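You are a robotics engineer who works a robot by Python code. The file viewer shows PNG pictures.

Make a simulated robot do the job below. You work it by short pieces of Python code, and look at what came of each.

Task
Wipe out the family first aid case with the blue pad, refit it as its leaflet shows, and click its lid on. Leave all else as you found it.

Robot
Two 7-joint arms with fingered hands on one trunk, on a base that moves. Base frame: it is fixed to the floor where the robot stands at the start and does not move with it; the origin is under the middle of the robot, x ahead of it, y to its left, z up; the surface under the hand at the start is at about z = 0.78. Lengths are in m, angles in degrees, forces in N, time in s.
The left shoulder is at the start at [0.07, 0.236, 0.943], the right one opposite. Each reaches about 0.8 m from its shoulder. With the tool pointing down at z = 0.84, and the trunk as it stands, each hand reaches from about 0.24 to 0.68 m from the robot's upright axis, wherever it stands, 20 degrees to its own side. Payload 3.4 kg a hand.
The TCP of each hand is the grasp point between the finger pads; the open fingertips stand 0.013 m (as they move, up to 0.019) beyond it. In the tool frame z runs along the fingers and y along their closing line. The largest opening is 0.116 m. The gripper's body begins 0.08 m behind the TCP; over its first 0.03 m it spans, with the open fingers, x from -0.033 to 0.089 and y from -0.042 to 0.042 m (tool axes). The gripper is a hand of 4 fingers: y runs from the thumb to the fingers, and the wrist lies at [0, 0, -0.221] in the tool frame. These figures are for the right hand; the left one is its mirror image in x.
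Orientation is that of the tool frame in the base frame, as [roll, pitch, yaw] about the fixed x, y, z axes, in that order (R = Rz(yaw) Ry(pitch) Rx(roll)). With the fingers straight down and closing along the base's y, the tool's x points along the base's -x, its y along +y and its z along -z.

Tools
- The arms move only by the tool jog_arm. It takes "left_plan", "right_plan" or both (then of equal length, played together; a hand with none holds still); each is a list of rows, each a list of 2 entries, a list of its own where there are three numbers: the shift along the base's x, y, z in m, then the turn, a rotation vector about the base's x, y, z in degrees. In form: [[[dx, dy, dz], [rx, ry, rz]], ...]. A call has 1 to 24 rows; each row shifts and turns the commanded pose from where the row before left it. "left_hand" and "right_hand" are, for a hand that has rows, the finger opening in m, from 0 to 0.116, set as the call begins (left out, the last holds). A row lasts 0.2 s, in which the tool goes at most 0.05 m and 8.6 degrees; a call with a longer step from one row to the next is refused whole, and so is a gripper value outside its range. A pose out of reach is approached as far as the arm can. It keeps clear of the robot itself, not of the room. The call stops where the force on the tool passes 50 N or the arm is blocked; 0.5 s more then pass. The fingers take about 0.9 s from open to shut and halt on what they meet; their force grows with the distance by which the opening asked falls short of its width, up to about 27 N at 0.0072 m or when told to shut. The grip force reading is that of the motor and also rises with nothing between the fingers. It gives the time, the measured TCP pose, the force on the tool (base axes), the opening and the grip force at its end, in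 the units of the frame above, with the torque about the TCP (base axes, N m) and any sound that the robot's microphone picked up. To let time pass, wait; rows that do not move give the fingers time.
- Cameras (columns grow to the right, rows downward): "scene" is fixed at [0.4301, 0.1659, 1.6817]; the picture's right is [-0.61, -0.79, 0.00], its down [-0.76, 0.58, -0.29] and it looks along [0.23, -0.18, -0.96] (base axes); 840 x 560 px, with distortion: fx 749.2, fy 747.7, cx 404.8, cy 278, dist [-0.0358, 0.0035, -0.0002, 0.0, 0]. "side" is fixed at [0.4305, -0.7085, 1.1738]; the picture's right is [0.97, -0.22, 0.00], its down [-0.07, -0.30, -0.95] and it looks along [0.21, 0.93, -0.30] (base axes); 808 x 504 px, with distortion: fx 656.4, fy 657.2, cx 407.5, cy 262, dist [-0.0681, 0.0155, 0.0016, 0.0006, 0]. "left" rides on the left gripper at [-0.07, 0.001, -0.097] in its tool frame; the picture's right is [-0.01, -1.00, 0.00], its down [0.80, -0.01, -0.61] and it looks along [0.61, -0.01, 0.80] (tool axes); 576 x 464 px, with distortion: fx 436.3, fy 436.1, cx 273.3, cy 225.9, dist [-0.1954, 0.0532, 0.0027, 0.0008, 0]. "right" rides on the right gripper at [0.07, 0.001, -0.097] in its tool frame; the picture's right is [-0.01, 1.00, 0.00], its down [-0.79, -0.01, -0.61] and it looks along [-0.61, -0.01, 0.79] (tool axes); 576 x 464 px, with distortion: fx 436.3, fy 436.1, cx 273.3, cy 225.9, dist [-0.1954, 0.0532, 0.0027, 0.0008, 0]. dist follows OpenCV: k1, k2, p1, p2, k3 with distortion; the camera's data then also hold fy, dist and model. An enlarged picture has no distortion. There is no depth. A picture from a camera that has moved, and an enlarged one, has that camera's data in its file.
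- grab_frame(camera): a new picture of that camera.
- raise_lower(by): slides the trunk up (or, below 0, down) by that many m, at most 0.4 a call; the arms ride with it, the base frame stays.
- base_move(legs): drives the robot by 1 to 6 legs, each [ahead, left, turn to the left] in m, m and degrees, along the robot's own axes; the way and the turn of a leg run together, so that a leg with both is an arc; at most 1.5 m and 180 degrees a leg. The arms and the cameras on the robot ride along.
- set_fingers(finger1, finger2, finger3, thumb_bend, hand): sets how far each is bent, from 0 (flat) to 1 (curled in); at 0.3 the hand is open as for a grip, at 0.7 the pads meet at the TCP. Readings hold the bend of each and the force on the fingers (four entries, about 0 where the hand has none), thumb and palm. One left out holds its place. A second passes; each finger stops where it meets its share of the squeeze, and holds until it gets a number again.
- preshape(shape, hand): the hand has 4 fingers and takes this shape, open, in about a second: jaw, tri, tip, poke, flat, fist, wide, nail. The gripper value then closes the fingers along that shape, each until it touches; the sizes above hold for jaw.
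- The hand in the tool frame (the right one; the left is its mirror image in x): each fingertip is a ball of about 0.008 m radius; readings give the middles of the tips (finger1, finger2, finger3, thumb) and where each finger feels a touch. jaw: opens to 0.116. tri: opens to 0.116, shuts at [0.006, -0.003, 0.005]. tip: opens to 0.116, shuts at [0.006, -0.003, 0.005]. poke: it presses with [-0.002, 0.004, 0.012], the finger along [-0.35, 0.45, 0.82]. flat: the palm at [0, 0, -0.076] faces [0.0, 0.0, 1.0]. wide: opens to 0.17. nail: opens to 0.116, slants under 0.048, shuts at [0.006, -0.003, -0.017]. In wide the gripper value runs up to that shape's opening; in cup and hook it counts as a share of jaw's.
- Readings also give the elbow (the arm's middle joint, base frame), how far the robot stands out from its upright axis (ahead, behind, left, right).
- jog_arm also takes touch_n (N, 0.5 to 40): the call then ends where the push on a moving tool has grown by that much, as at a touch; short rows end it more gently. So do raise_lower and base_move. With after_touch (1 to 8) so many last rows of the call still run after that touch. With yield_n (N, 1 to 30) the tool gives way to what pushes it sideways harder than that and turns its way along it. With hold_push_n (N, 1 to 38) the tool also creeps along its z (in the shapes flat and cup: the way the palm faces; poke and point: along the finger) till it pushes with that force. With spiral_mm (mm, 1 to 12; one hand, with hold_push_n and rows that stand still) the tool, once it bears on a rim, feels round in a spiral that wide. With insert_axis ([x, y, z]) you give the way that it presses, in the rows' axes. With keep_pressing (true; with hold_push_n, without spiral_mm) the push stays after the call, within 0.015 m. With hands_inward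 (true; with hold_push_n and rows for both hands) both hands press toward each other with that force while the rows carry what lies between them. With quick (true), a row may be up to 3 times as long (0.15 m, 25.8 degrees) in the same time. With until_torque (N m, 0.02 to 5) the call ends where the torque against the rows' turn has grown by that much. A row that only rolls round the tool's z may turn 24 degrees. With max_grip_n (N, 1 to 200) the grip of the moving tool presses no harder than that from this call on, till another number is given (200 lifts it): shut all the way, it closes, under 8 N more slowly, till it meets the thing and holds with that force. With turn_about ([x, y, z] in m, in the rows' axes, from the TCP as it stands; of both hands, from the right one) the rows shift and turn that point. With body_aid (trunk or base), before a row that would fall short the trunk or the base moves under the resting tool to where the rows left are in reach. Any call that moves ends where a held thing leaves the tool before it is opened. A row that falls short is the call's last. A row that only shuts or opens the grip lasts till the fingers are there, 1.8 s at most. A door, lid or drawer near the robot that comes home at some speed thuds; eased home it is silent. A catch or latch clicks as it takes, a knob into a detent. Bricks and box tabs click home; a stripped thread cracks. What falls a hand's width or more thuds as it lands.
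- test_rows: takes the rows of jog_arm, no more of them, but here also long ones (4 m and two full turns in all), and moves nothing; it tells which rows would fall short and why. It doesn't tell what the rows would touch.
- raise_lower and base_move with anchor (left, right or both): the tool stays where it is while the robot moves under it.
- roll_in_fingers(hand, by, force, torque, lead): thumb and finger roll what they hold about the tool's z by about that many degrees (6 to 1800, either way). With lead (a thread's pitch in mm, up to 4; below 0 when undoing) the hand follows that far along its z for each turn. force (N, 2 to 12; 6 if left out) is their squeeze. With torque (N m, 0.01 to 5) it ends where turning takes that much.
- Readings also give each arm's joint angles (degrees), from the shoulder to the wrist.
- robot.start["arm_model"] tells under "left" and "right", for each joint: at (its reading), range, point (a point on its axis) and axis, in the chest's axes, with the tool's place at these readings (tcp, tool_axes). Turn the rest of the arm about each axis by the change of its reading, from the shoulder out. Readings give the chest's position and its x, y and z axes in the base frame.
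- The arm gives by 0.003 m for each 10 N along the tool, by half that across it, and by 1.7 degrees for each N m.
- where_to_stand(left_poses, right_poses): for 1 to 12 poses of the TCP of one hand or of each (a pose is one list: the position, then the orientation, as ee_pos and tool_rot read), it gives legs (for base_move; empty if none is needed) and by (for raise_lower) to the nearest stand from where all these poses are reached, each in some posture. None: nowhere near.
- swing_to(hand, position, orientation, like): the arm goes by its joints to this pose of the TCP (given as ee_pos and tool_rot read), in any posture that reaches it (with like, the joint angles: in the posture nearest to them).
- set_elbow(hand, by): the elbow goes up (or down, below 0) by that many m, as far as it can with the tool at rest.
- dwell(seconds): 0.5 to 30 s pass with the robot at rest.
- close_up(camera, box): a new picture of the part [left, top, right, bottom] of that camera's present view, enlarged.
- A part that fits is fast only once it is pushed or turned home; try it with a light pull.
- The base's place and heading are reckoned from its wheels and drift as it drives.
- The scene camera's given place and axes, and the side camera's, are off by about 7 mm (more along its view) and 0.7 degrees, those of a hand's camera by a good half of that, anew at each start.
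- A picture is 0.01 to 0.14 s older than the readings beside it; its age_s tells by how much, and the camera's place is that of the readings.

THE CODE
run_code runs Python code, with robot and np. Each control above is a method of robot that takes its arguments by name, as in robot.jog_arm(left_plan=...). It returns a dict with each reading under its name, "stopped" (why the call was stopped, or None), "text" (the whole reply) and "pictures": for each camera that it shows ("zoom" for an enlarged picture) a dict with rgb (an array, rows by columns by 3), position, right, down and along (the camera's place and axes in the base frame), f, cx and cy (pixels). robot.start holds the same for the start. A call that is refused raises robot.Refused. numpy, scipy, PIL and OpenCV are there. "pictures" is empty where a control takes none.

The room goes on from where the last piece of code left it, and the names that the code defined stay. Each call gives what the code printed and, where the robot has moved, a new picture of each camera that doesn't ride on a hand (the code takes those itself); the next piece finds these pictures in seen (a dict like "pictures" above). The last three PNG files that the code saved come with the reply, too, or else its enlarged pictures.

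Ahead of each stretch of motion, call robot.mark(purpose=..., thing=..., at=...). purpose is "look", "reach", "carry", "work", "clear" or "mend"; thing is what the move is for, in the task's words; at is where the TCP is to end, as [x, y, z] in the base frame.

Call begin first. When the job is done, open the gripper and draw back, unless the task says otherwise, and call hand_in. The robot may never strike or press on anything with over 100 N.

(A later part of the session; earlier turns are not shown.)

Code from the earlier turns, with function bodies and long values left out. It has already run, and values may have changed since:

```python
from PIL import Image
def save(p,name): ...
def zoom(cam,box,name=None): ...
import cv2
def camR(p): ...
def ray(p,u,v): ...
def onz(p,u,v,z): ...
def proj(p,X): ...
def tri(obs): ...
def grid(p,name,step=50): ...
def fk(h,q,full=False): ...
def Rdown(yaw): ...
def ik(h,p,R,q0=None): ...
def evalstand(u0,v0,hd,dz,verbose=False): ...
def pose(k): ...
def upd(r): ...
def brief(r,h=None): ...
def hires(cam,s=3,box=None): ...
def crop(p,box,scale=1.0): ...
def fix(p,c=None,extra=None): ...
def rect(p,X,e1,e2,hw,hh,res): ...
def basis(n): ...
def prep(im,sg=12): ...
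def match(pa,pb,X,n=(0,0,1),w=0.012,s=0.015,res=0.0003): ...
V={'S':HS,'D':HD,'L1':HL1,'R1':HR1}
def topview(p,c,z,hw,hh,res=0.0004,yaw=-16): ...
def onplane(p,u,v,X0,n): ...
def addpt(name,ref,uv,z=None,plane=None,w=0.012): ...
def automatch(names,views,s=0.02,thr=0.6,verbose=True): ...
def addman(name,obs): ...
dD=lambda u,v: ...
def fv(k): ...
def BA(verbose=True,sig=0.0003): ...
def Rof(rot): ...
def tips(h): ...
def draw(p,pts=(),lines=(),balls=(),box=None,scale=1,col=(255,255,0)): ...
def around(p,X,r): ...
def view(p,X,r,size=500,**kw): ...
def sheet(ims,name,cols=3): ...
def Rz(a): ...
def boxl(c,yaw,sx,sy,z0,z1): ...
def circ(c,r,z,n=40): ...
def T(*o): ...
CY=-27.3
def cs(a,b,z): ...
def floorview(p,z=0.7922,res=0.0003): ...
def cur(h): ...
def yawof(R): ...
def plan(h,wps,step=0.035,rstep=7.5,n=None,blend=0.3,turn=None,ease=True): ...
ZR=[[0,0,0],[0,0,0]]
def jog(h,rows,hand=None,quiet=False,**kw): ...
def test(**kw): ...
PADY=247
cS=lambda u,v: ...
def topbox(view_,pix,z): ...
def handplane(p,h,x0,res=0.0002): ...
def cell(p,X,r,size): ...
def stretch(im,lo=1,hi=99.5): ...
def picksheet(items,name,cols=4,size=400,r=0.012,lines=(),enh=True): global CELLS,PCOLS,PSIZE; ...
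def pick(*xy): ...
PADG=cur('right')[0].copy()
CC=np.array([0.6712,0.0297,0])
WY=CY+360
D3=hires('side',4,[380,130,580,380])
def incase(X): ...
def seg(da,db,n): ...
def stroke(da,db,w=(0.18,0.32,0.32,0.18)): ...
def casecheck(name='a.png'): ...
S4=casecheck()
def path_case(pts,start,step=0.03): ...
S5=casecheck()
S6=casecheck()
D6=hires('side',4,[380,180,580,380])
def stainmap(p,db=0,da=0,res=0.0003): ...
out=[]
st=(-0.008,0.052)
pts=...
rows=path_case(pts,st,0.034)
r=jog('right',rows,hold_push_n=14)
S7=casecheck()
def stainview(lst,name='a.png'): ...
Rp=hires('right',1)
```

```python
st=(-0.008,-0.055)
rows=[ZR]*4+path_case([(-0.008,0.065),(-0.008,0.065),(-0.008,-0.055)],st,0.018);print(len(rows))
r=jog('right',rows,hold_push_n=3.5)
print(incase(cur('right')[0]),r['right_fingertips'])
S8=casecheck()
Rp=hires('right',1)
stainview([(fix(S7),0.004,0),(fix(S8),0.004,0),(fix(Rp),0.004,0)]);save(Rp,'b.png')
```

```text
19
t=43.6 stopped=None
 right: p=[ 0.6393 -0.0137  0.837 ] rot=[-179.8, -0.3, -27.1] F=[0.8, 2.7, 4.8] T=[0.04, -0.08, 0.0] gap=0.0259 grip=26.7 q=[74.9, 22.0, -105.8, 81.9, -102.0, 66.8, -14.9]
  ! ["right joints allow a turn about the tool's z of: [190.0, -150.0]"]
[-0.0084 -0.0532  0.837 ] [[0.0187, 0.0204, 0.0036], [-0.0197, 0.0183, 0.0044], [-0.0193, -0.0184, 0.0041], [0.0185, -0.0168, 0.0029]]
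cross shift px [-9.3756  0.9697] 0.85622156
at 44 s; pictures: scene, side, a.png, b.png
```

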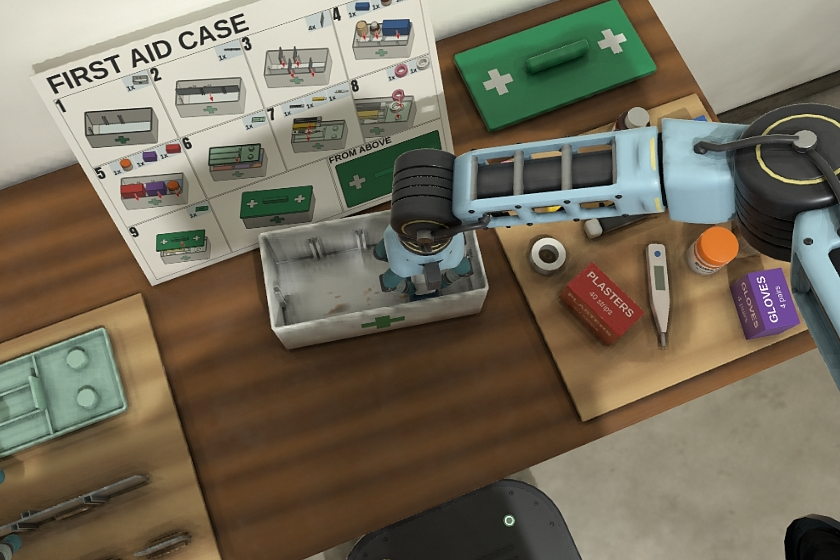

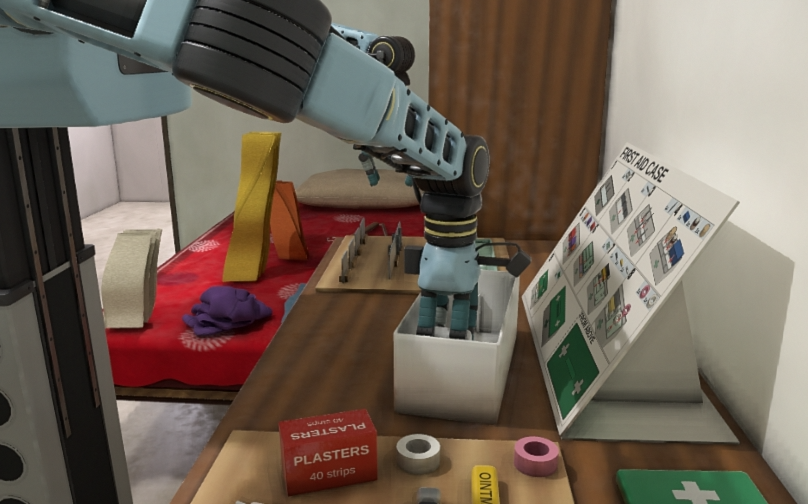

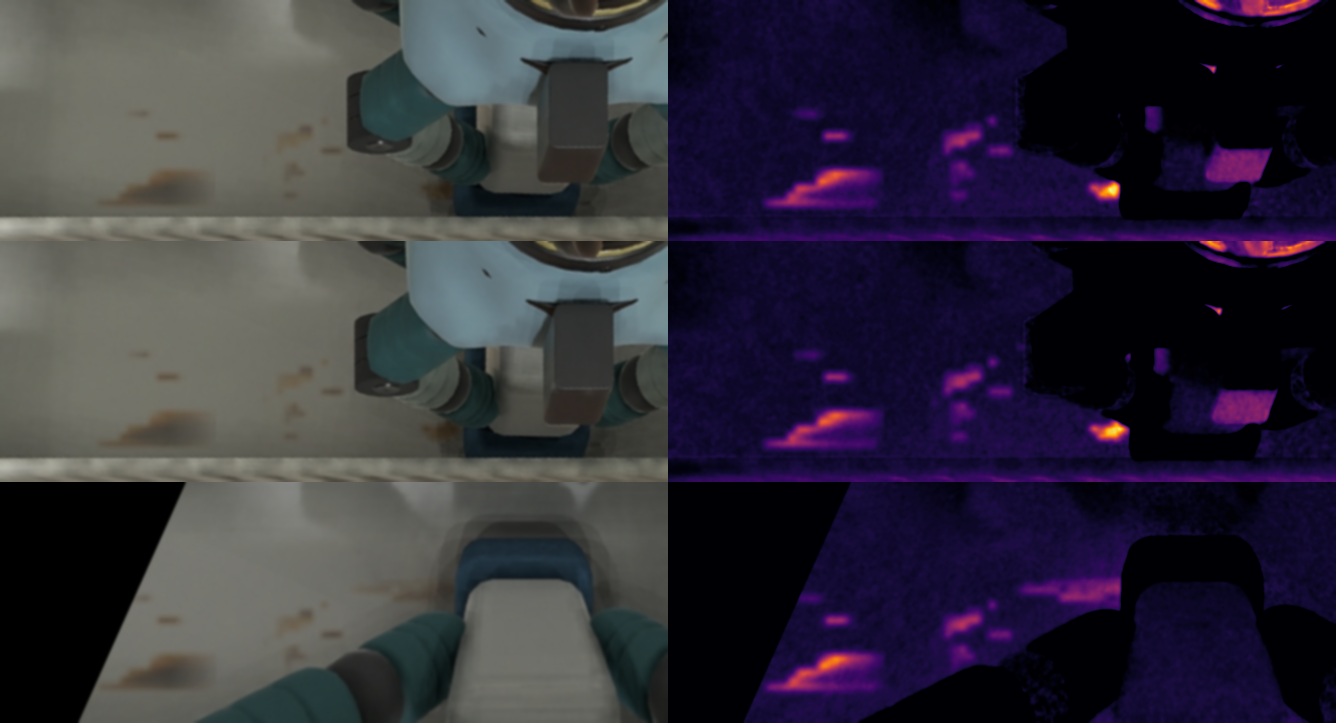

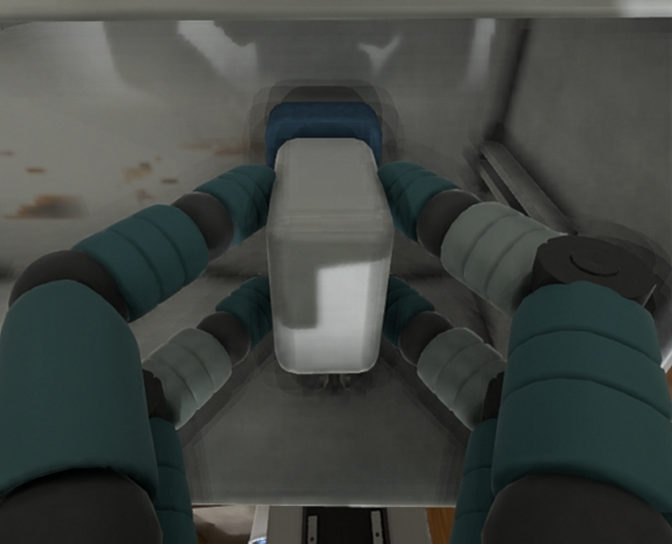

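```python
R9=hires('right',2);D9=hires('side',5,[400,250,540,380])
def padlines(P_,R,off=(0,0,0)):
    L=boxl((0,0),0,0.048,0.026,-0.0147,0.033)+boxl((0,0),0,0.052,0.032,0.035,0.0573)
    return [[P_+R@(np.array(x)+off) for x in l] for l in L]
def toolof(p): return p['tcp'],Rof(p['rot'])
ims=[]
for p in(V['R3'],R9):
    P_,R=toolof(p);ims.append(view(fix(p),P_+R@np.array([0,0,0.012]),0.045,700,lines=padlines(P_,R)))
P_,R=toolof(V['R3']);ims.append(view(fix(D3),P_+R@np.array([0,0,0.012]),0.06,700,lines=padlines(P_,R)))
P_,R=toolof(R9);ims.append(view(fix(D9),P_+R@np.array([0,0,-0.02]),0.06,700,lines=padlines(P_,R)))
sheet(ims,'a.png',2)
```

```text
at 44 s; pictures: a.png
```

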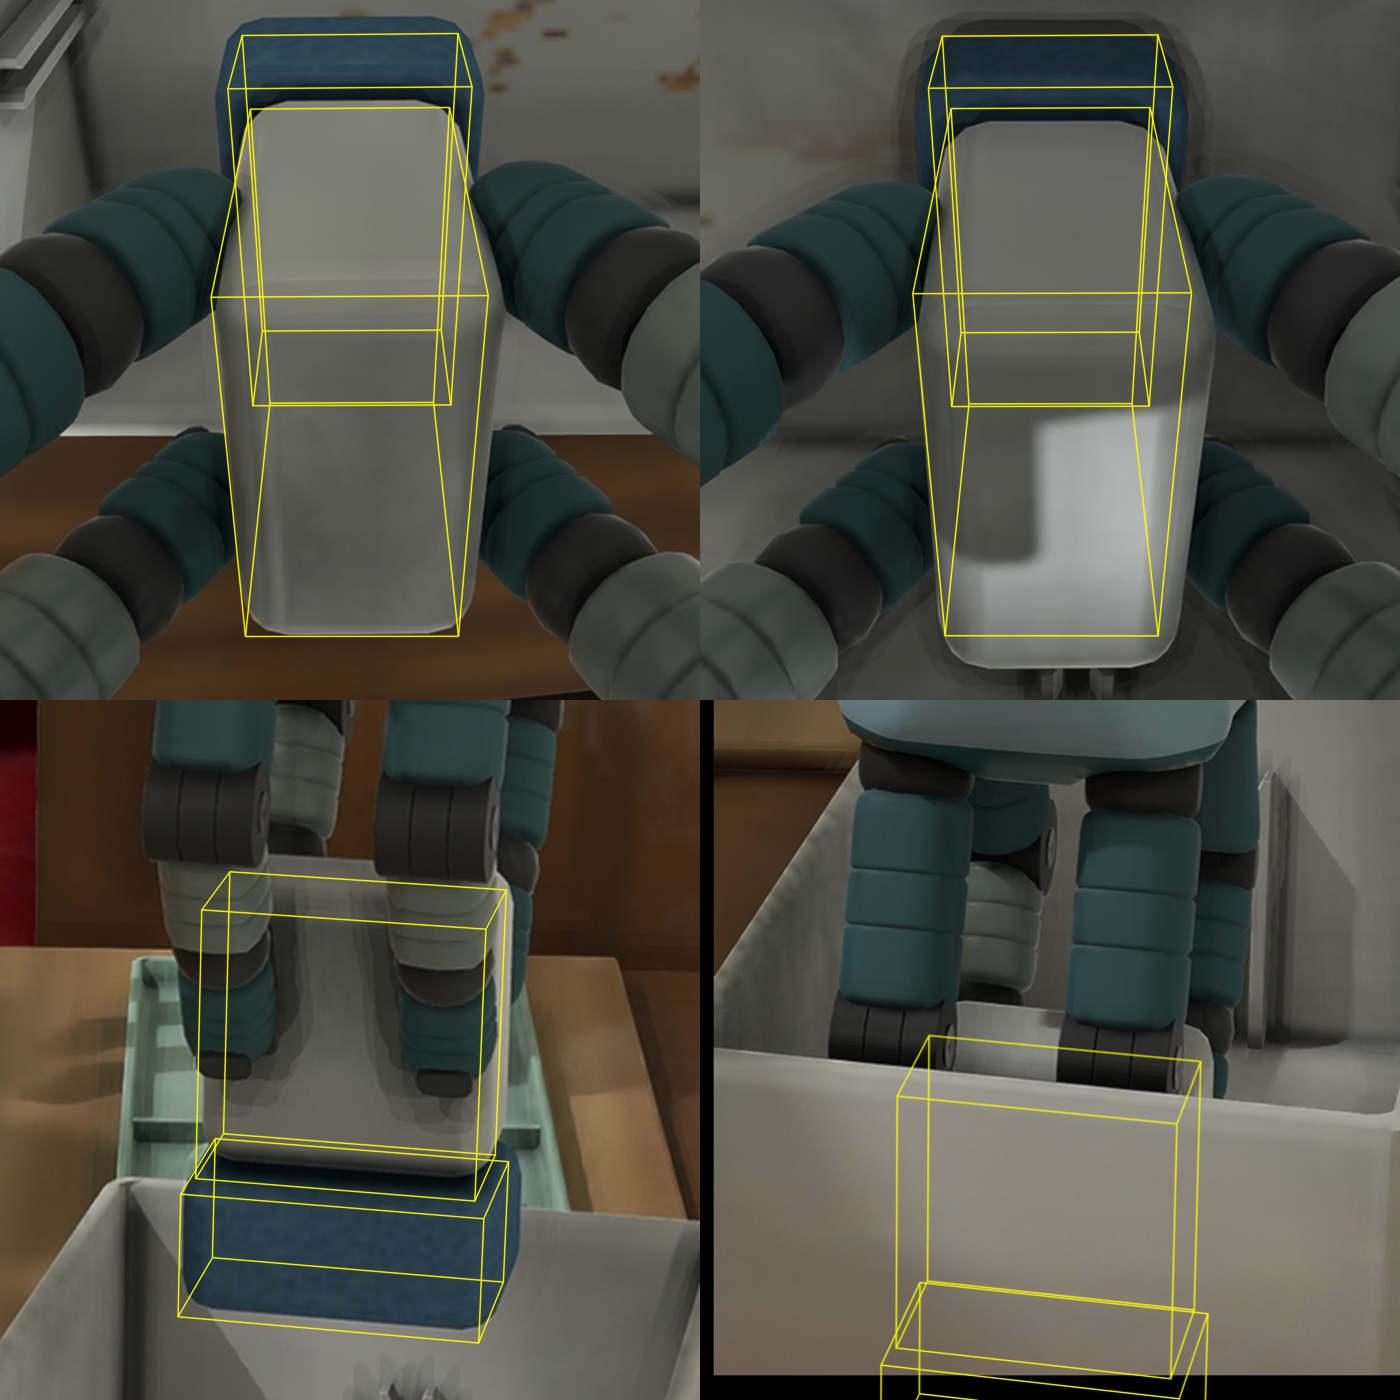

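```python
def alignmap(p,db):
    best=None
    im,m=stainmap(p,db);return im,m
ref=stainmap(fv('S'),0)[1]
def rois(p,db):
    im,m=stainmap(p,db)
    t=stainmap(fix(S4),0.003)[1][100:215,90:320].astype(np.float32)
    C=cv2.matchTemplate(m[85:230,60:350].astype(np.float32),t,cv2.TM_CCOEFF_NORMED);j,i=np.unravel_index(C.argmax(),C.shape)
    m=np.roll(m,(15-j,30-i),(0,1));lb=np.roll(np.log(im[...,2]+1),(15-j,30-i),(0,1))
    o=[]
    for (y0,y1,x0,x1) in[(105,122,125,160),(126,143,150,186),(185,210,95,150),(165,210,150,185),(165,210,185,220),(160,204,276,312),(120,152,274,320)]:
        a=m[y0-3:y1+3,x0-3:x1+3];b=np.r_[a[0],a[-1],a[:,0],a[:,-1]]
        o.append((m[y0:y1,x0:x1]-np.percentile(b,40)).sum())
    return np.round(o,1),(i-30,j-15)
for n,p,db in[('S',fv('S'),0),('S4',fix(S4),0.003),('S5',fix(S5),0.0057),('S7',fix(S7),0.004),('S8',fix(S8),0.004)]: print(n,rois(p,db))
ims=[cv2.resize(stretch(topview(p,CC+Rz(CY)@np.array([0,db+0.02,0]),0.7852,0.06,0.03,0.00015,CY)),None,fx=1,fy=1) for p,db in[(fv('S'),0),(fix(S4),0.003),(fix(S8),0.004),(fix(R9),0.004)]]
sheet(ims,'a.png',2)
```

```text
S (array([ 30.4,  80. , 228.9, 332.1, 384.7, 122.1, 274.7], dtype=float32), (np.int64(1), np.int64(1)))
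S4 (array([ 20.4,  51. , 143. , 191.4,  77.2,  48.6, 104.4], dtype=float32), (np.int64(0), np.int64(0)))
S5 (array([ 14.6,  39.3, 117.3, 185. ,  87.5,  43.7, -99.3], dtype=float32), (np.int64(-5), np.int64(4)))
S7 (array([ 16.3,  42.9, 142.4, 196.9,  79.1,  43.4, 106.1], dtype=float32), (np.int64(-1), np.int64(1)))
S8 (array([ 16.3,  40.3, 145.4, 184.4,  76.4,  47.8, 108.3], dtype=float32), (np.int64(0), np.int64(1)))
at 44 s; pictures: a.png
```

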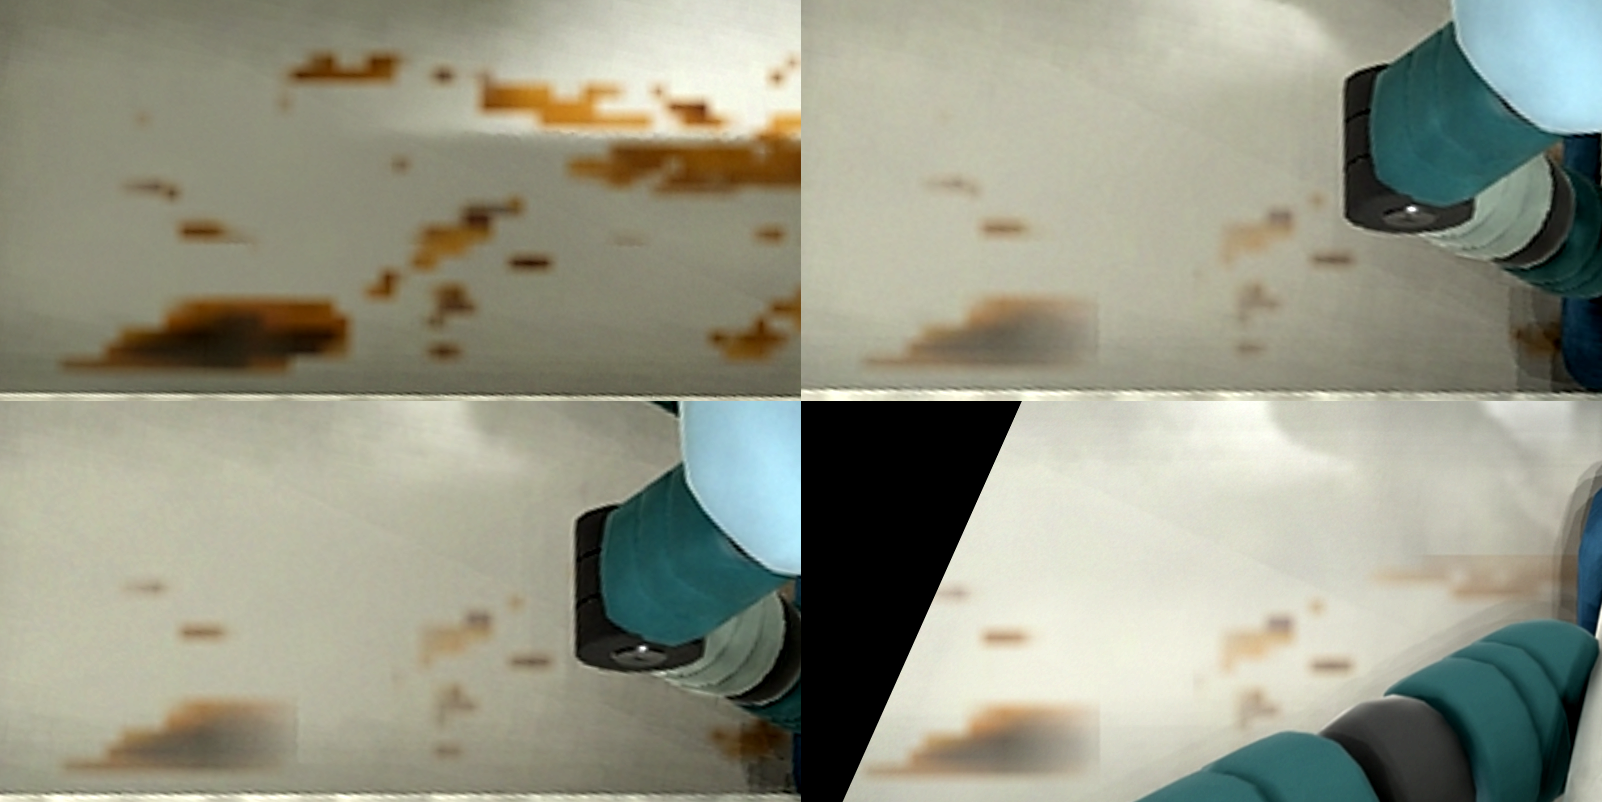

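```python
st=(-0.008,-0.055)
pts=[(0.005,-0.055),(0.005,0.066),(0.005,0.066),(0.005,-0.055),(0.016,-0.055),(0.016,0.066),(0.016,0.066),(0.016,-0.058)]
rows=path_case(pts,st,0.031);print(len(rows))
r=jog('right',rows,hold_push_n=8)
print(incase(cur('right')[0]),r['right_fingertips'])
S9=casecheck()
Rp=hires('right',1)
stainview([(fix(S8),0.004,0),(fix(S9),0.004,0),(fix(Rp),0.004,0)]);save(Rp,'b.png')
```

```text
20
t=48.2 stopped=None
 right: p=[ 0.6609 -0.0265  0.8363] rot=[-179.8, -0.4, -27.1] F=[1.9, 3.5, 7.5] T=[0.07, -0.06, 0.0] gap=0.0259 grip=27.1 q=[74.0, 20.5, -104.1, 75.4, -100.7, 67.1, -20.3]
  ! ["right joints allow a turn about the tool's z of: [200.0, -150.0]"]
[ 0.0166 -0.0547  0.8363] [[0.0187, 0.0204, 0.0036], [-0.0197, 0.0183, 0.0044], [-0.0193, -0.0184, 0.0041], [0.0185, -0.0168, 0.0029]]
cross shift px [-12.0078   1.3177] 0.851731
at 48 s; pictures: scene, side, a.png, b.png
```

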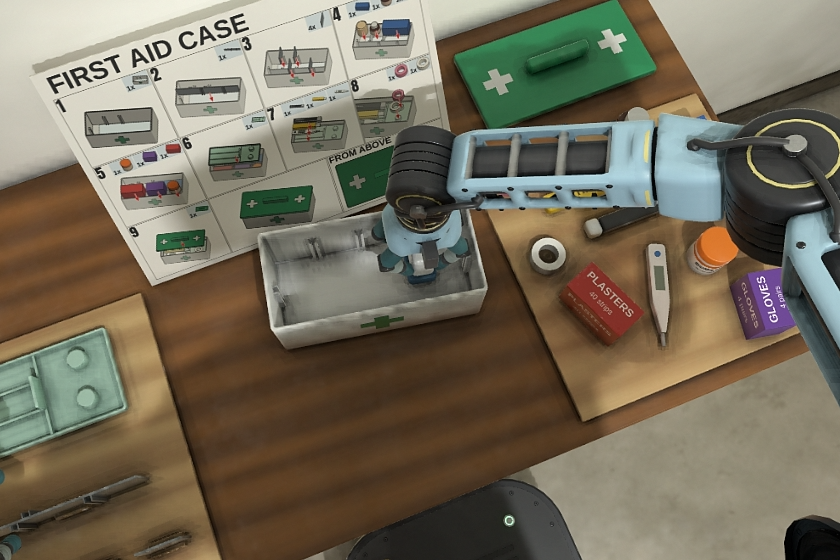

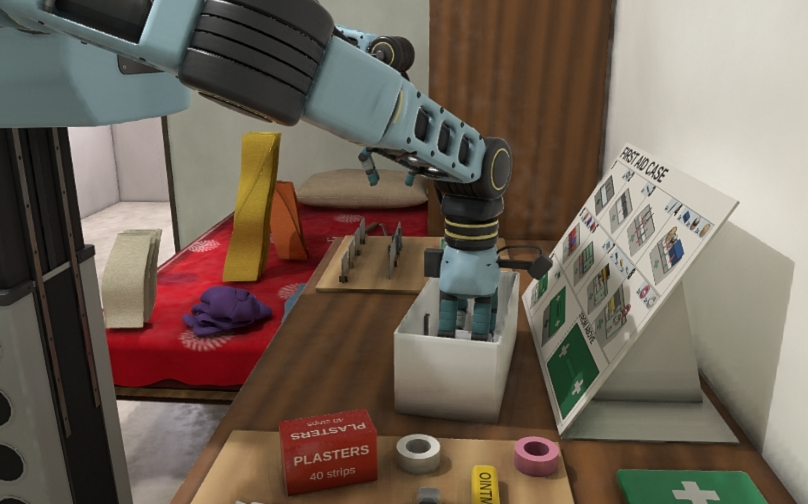

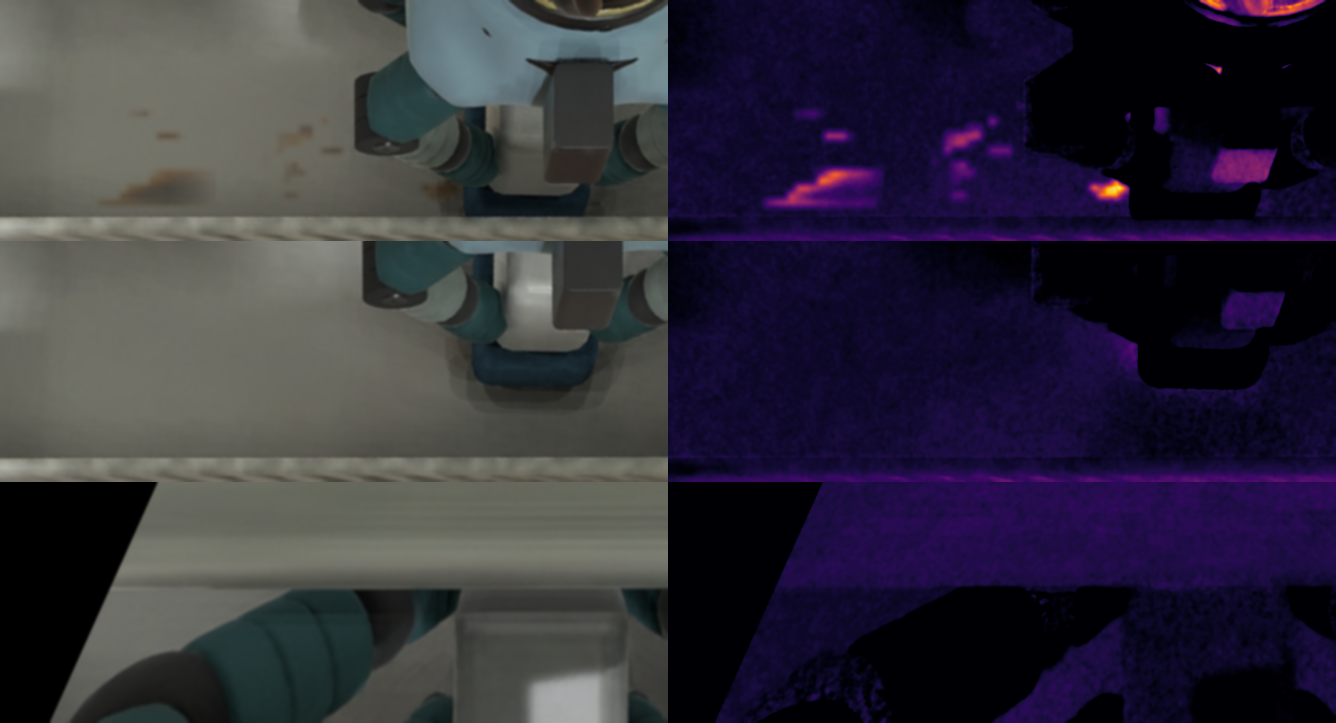

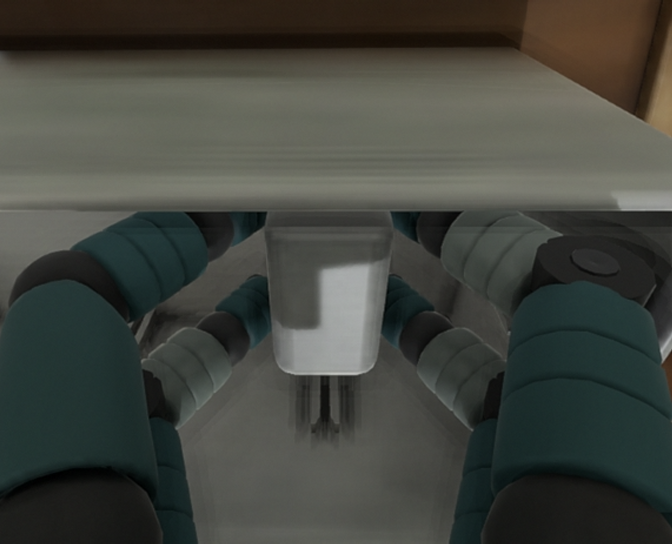

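```python
st=(0.016,-0.058)
pts=[(0.016,-0.04),(-0.017,-0.035),(-0.017,-0.055),(-0.017,-0.055),(-0.017,0.066)]
rows=path_case(pts,st,0.022);print(len(rows))
r=jog('right',rows,hold_push_n=8)
print(incase(cur('right')[0]))
S10=casecheck()
Rp=hires('right',1)
stainview([(fix(S9),0.004,0),(fix(S10),0.004,0),(fix(Rp),0.004,0)]);save(Rp,'b.png')
```

```text
11
t=51.0 stopped=None
 right: p=[0.6858 0.0941 0.8355] rot=[179.5, -0.1, -27.2] F=[-1.9, -4.6, 8.4] T=[-0.15, 0.03, -0.03] gap=0.0259 grip=27.0 q=[71.0, -3.1, -102.3, 55.0, -100.2, 70.7, -17.1]
  ! ["right joints allow a turn about the tool's z of: [190.0, -150.0]"]
[-0.0166  0.0639  0.8355]
cross shift px [-13.6472   1.9779] 0.8546022
at 51 s; pictures: scene, side, a.png, b.png
```

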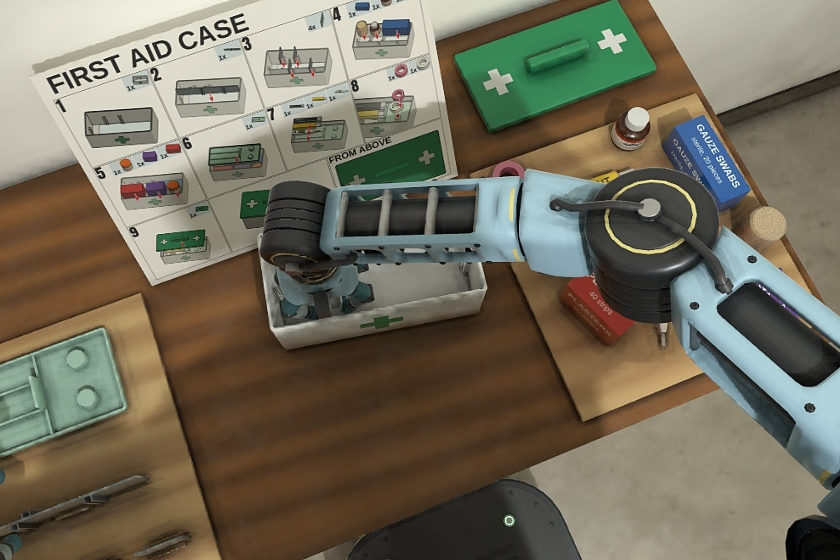

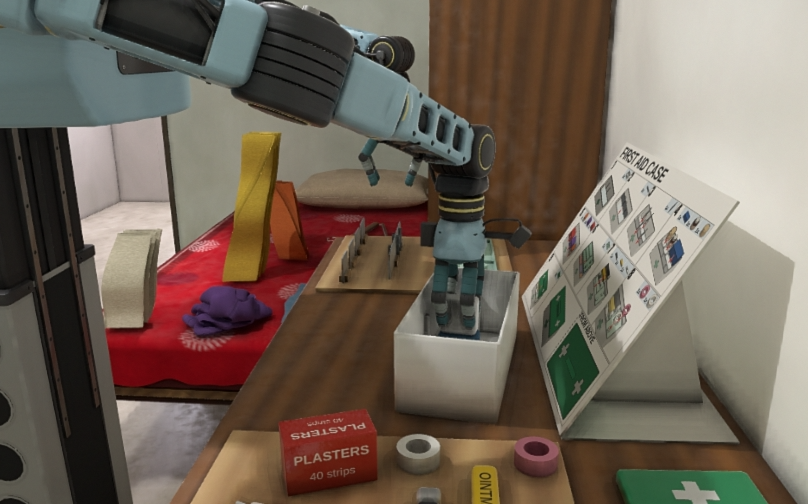

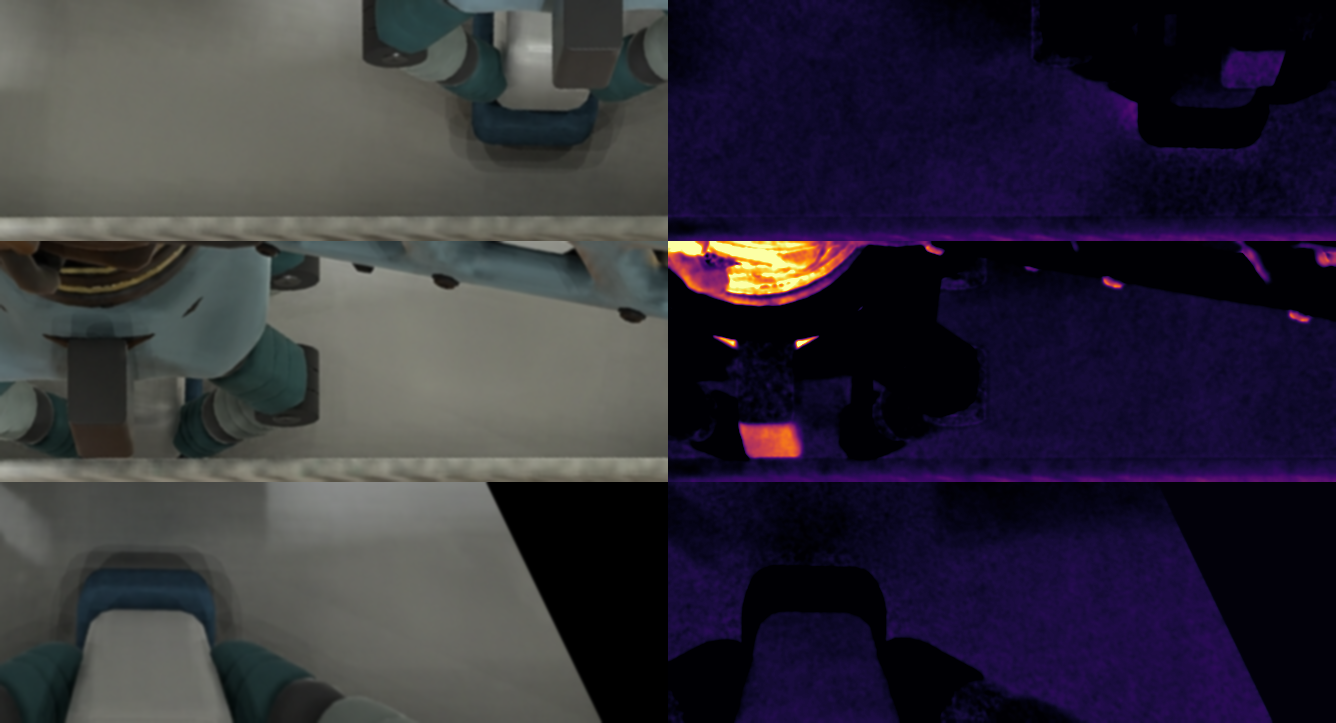

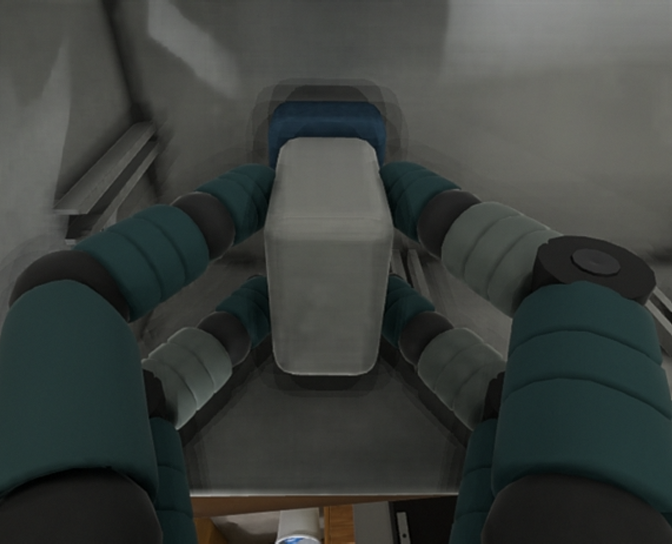

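```python
PADP=PADG+Rz(-23)@np.array([-0.006,0.002,0]);PADP[2]=0.840
robot.mark(purpose='carry',thing='blue pad',at=PADP.round(3).tolist())
r=jog('right',plan('right',[(cs(-0.012,0.055,0.875),WY),(cs(-0.008,0.02,0.955),WY)],step=0.035))
R11=hires('right',2)
def floorbig(p,db=0.005):
    im=cv2.GaussianBlur(topview(p,CC+Rz(CY)@np.array([0,db,0]),0.7852,0.125,0.06,0.00033,CY).astype(np.float32),(0,0),1.2)
    m=np.log((im[...,0]+1)/(im[...,2]+1));m-=np.percentile(m,55)
    return np.hstack([im.astype(np.uint8),cv2.applyColorMap((m*600+30).clip(0,255).astype(np.uint8),cv2.COLORMAP_INFERNO)[...,::-1]])
S11=casecheck()
sheet([floorbig(fix(R11)),floorbig(fix(S11)),floorbig(fv('R3'),0)],'a.png',1)
```

```text
t=52.6 stopped=None
 right: p=[0.6732 0.053  0.954 ] rot=[-179.7, 0.1, -27.1] F=[-0.2, -0.3, -1.4] T=[0.01, -0.01, 0.01] gap=0.0259 grip=27.1 q=[83.4, 12.6, -96.3, 79.2, -94.9, 80.8, -11.8]
  ! ["right joints allow a turn about the tool's z of: [180.0, -160.0]"]
cross shift px [-13.6939   1.9866] 0.8579394
at 53 s; pictures: scene, side, a.png
```

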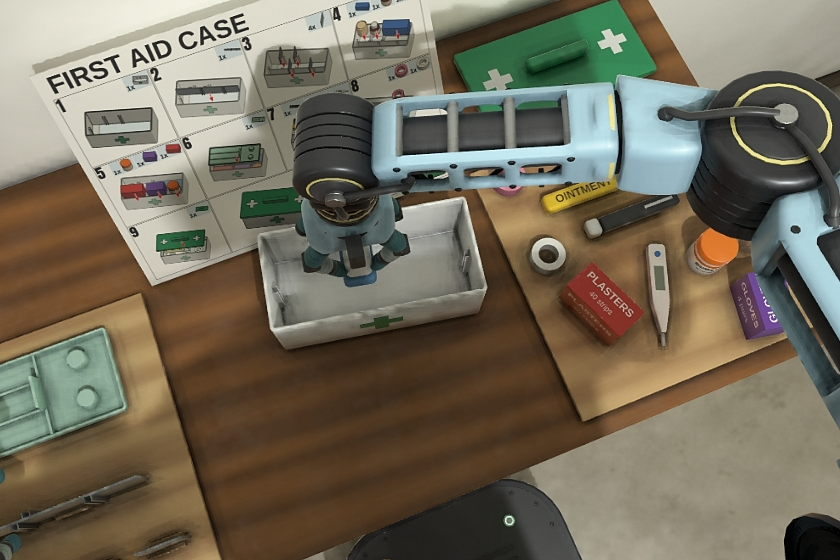

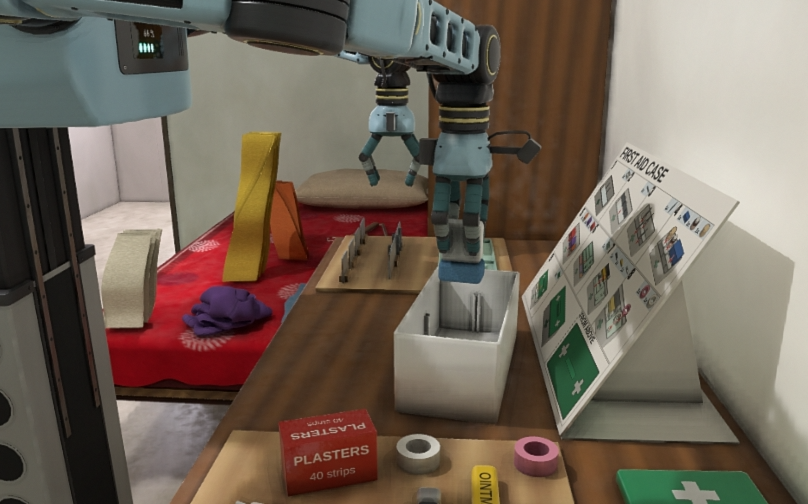

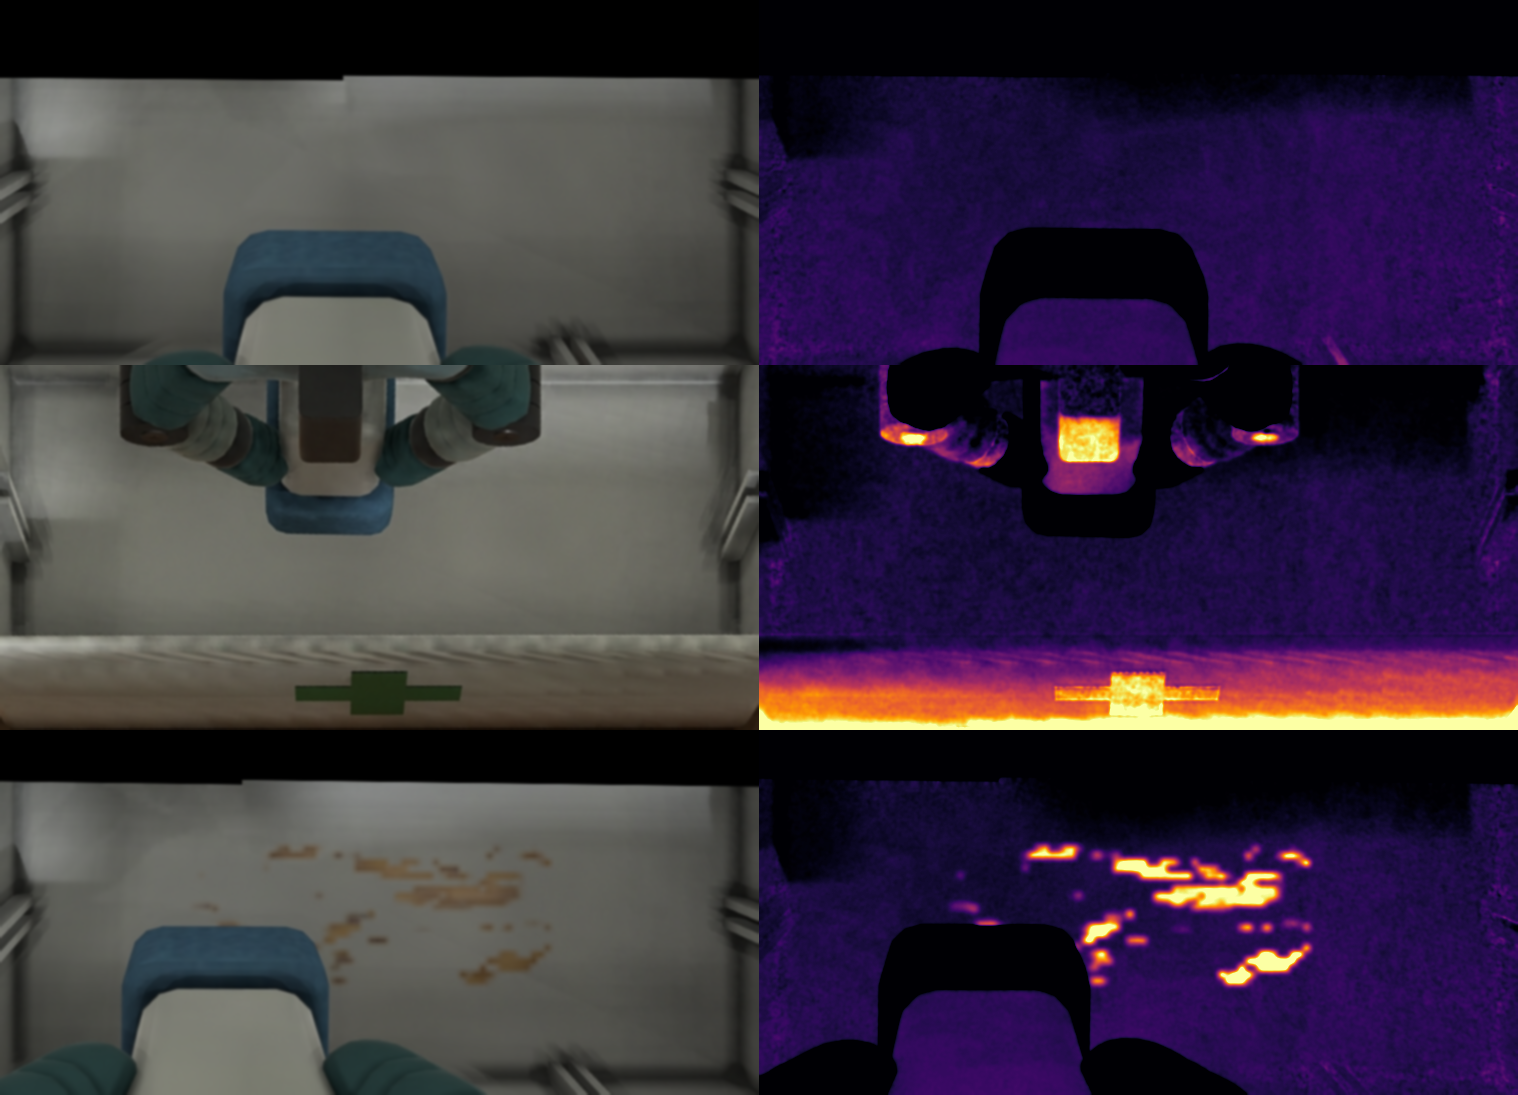

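```python
rows=plan('right',[((0.50,-0.02,0.955),PADY+35),((PADP[0]+0.003,PADP[1]+0.008,0.89),PADY),((PADP[0],PADP[1],0.848),PADY)],step=0.04)
test(right_plan=rows)
r=jog('right',rows)
r=jog('right',[[[0,0,-0.003],[0,0,0]]]*5,touch_n=2.5)
print(PADP)
```

```text
every row is in reach
right fingertips at the last pose, as now bent (base frame): [[0.374, -0.119, 0.843], [0.39, -0.084, 0.843], [0.424, -0.099, 0.843], [0.408, -0.134, 0.844]]
t=56.0 stopped=None
 right: p=[ 0.3996 -0.1088  0.8481] rot=[180.0, -0.2, -113.1] F=[-0.7, -0.6, -0.1] T=[0.03, 0.02, 0.01] gap=0.026 grip=26.7 q=[67.7, 71.5, -112.6, 135.5, -128.9, 66.8, 80.6]
  ! ["right joints allow a turn about the tool's z of: [90.0, -260.0]"]
t=57.4 stopped=stopped in row 5 (right hand): the force on the tool changed by as much as was asked; the commanded pose now lies on the row's line, as far along as the tool got
 right: p=[ 0.3993 -0.1082  0.8401] rot=[-180.0, -0.2, -113.1] F=[0.6, -0.3, 0.9] T=[-0.02, 0.0, 0.0] gap=0.0259 grip=27.1 q=[66.7, 70.7, -112.7, 134.3, -129.7, 66.0, 80.8]
  ! ["right joints allow a turn about the tool's z of: [90.0, -260.0]", "stopped in row 5 (right hand): the force on the tool changed by as much as was asked; the commanded pose now lies on the row's line, as far along as the tool got"]
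[ 0.3999 -0.1085  0.84  ]
at 57 s; pictures: scene, side
```

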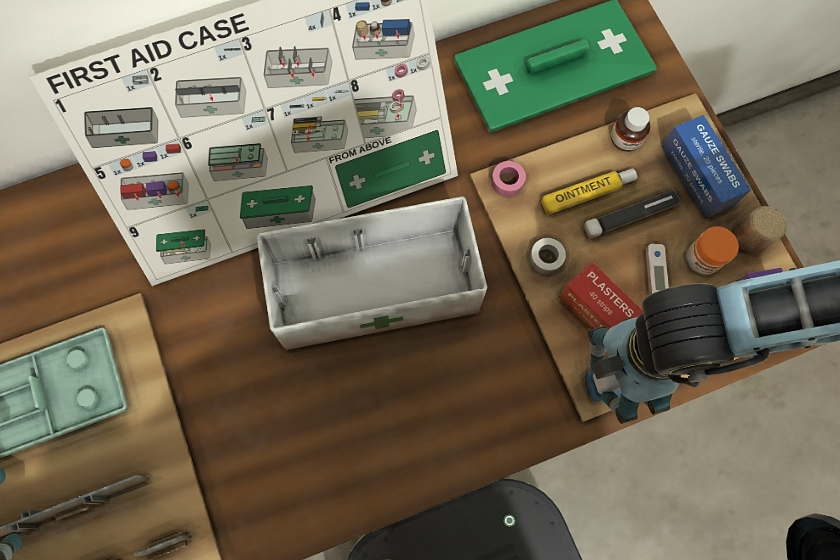

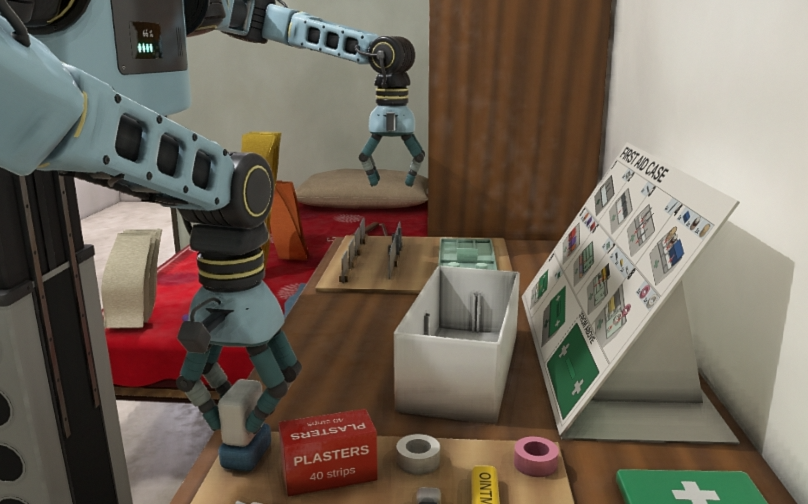

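```python
V['S12']=hires('scene',6,[245,185,500,360]);V['D12']=hires('side',6,[385,225,530,425])
V['D12b']=hires('side',6,[320,205,454,289]);V['S12b']=hires('scene',6,[0,310,200,560])
save(V['S12'],'a.png');save(V['D12'],'b.png');save(V['D12b'],'c.png')
print(V['S12']['rgb'].shape,V['D12']['rgb'].shape)
```

```text
(1055, 1533, 3) (1205, 875, 3)
at 57 s; pictures: a.png, b.png, c.png
```

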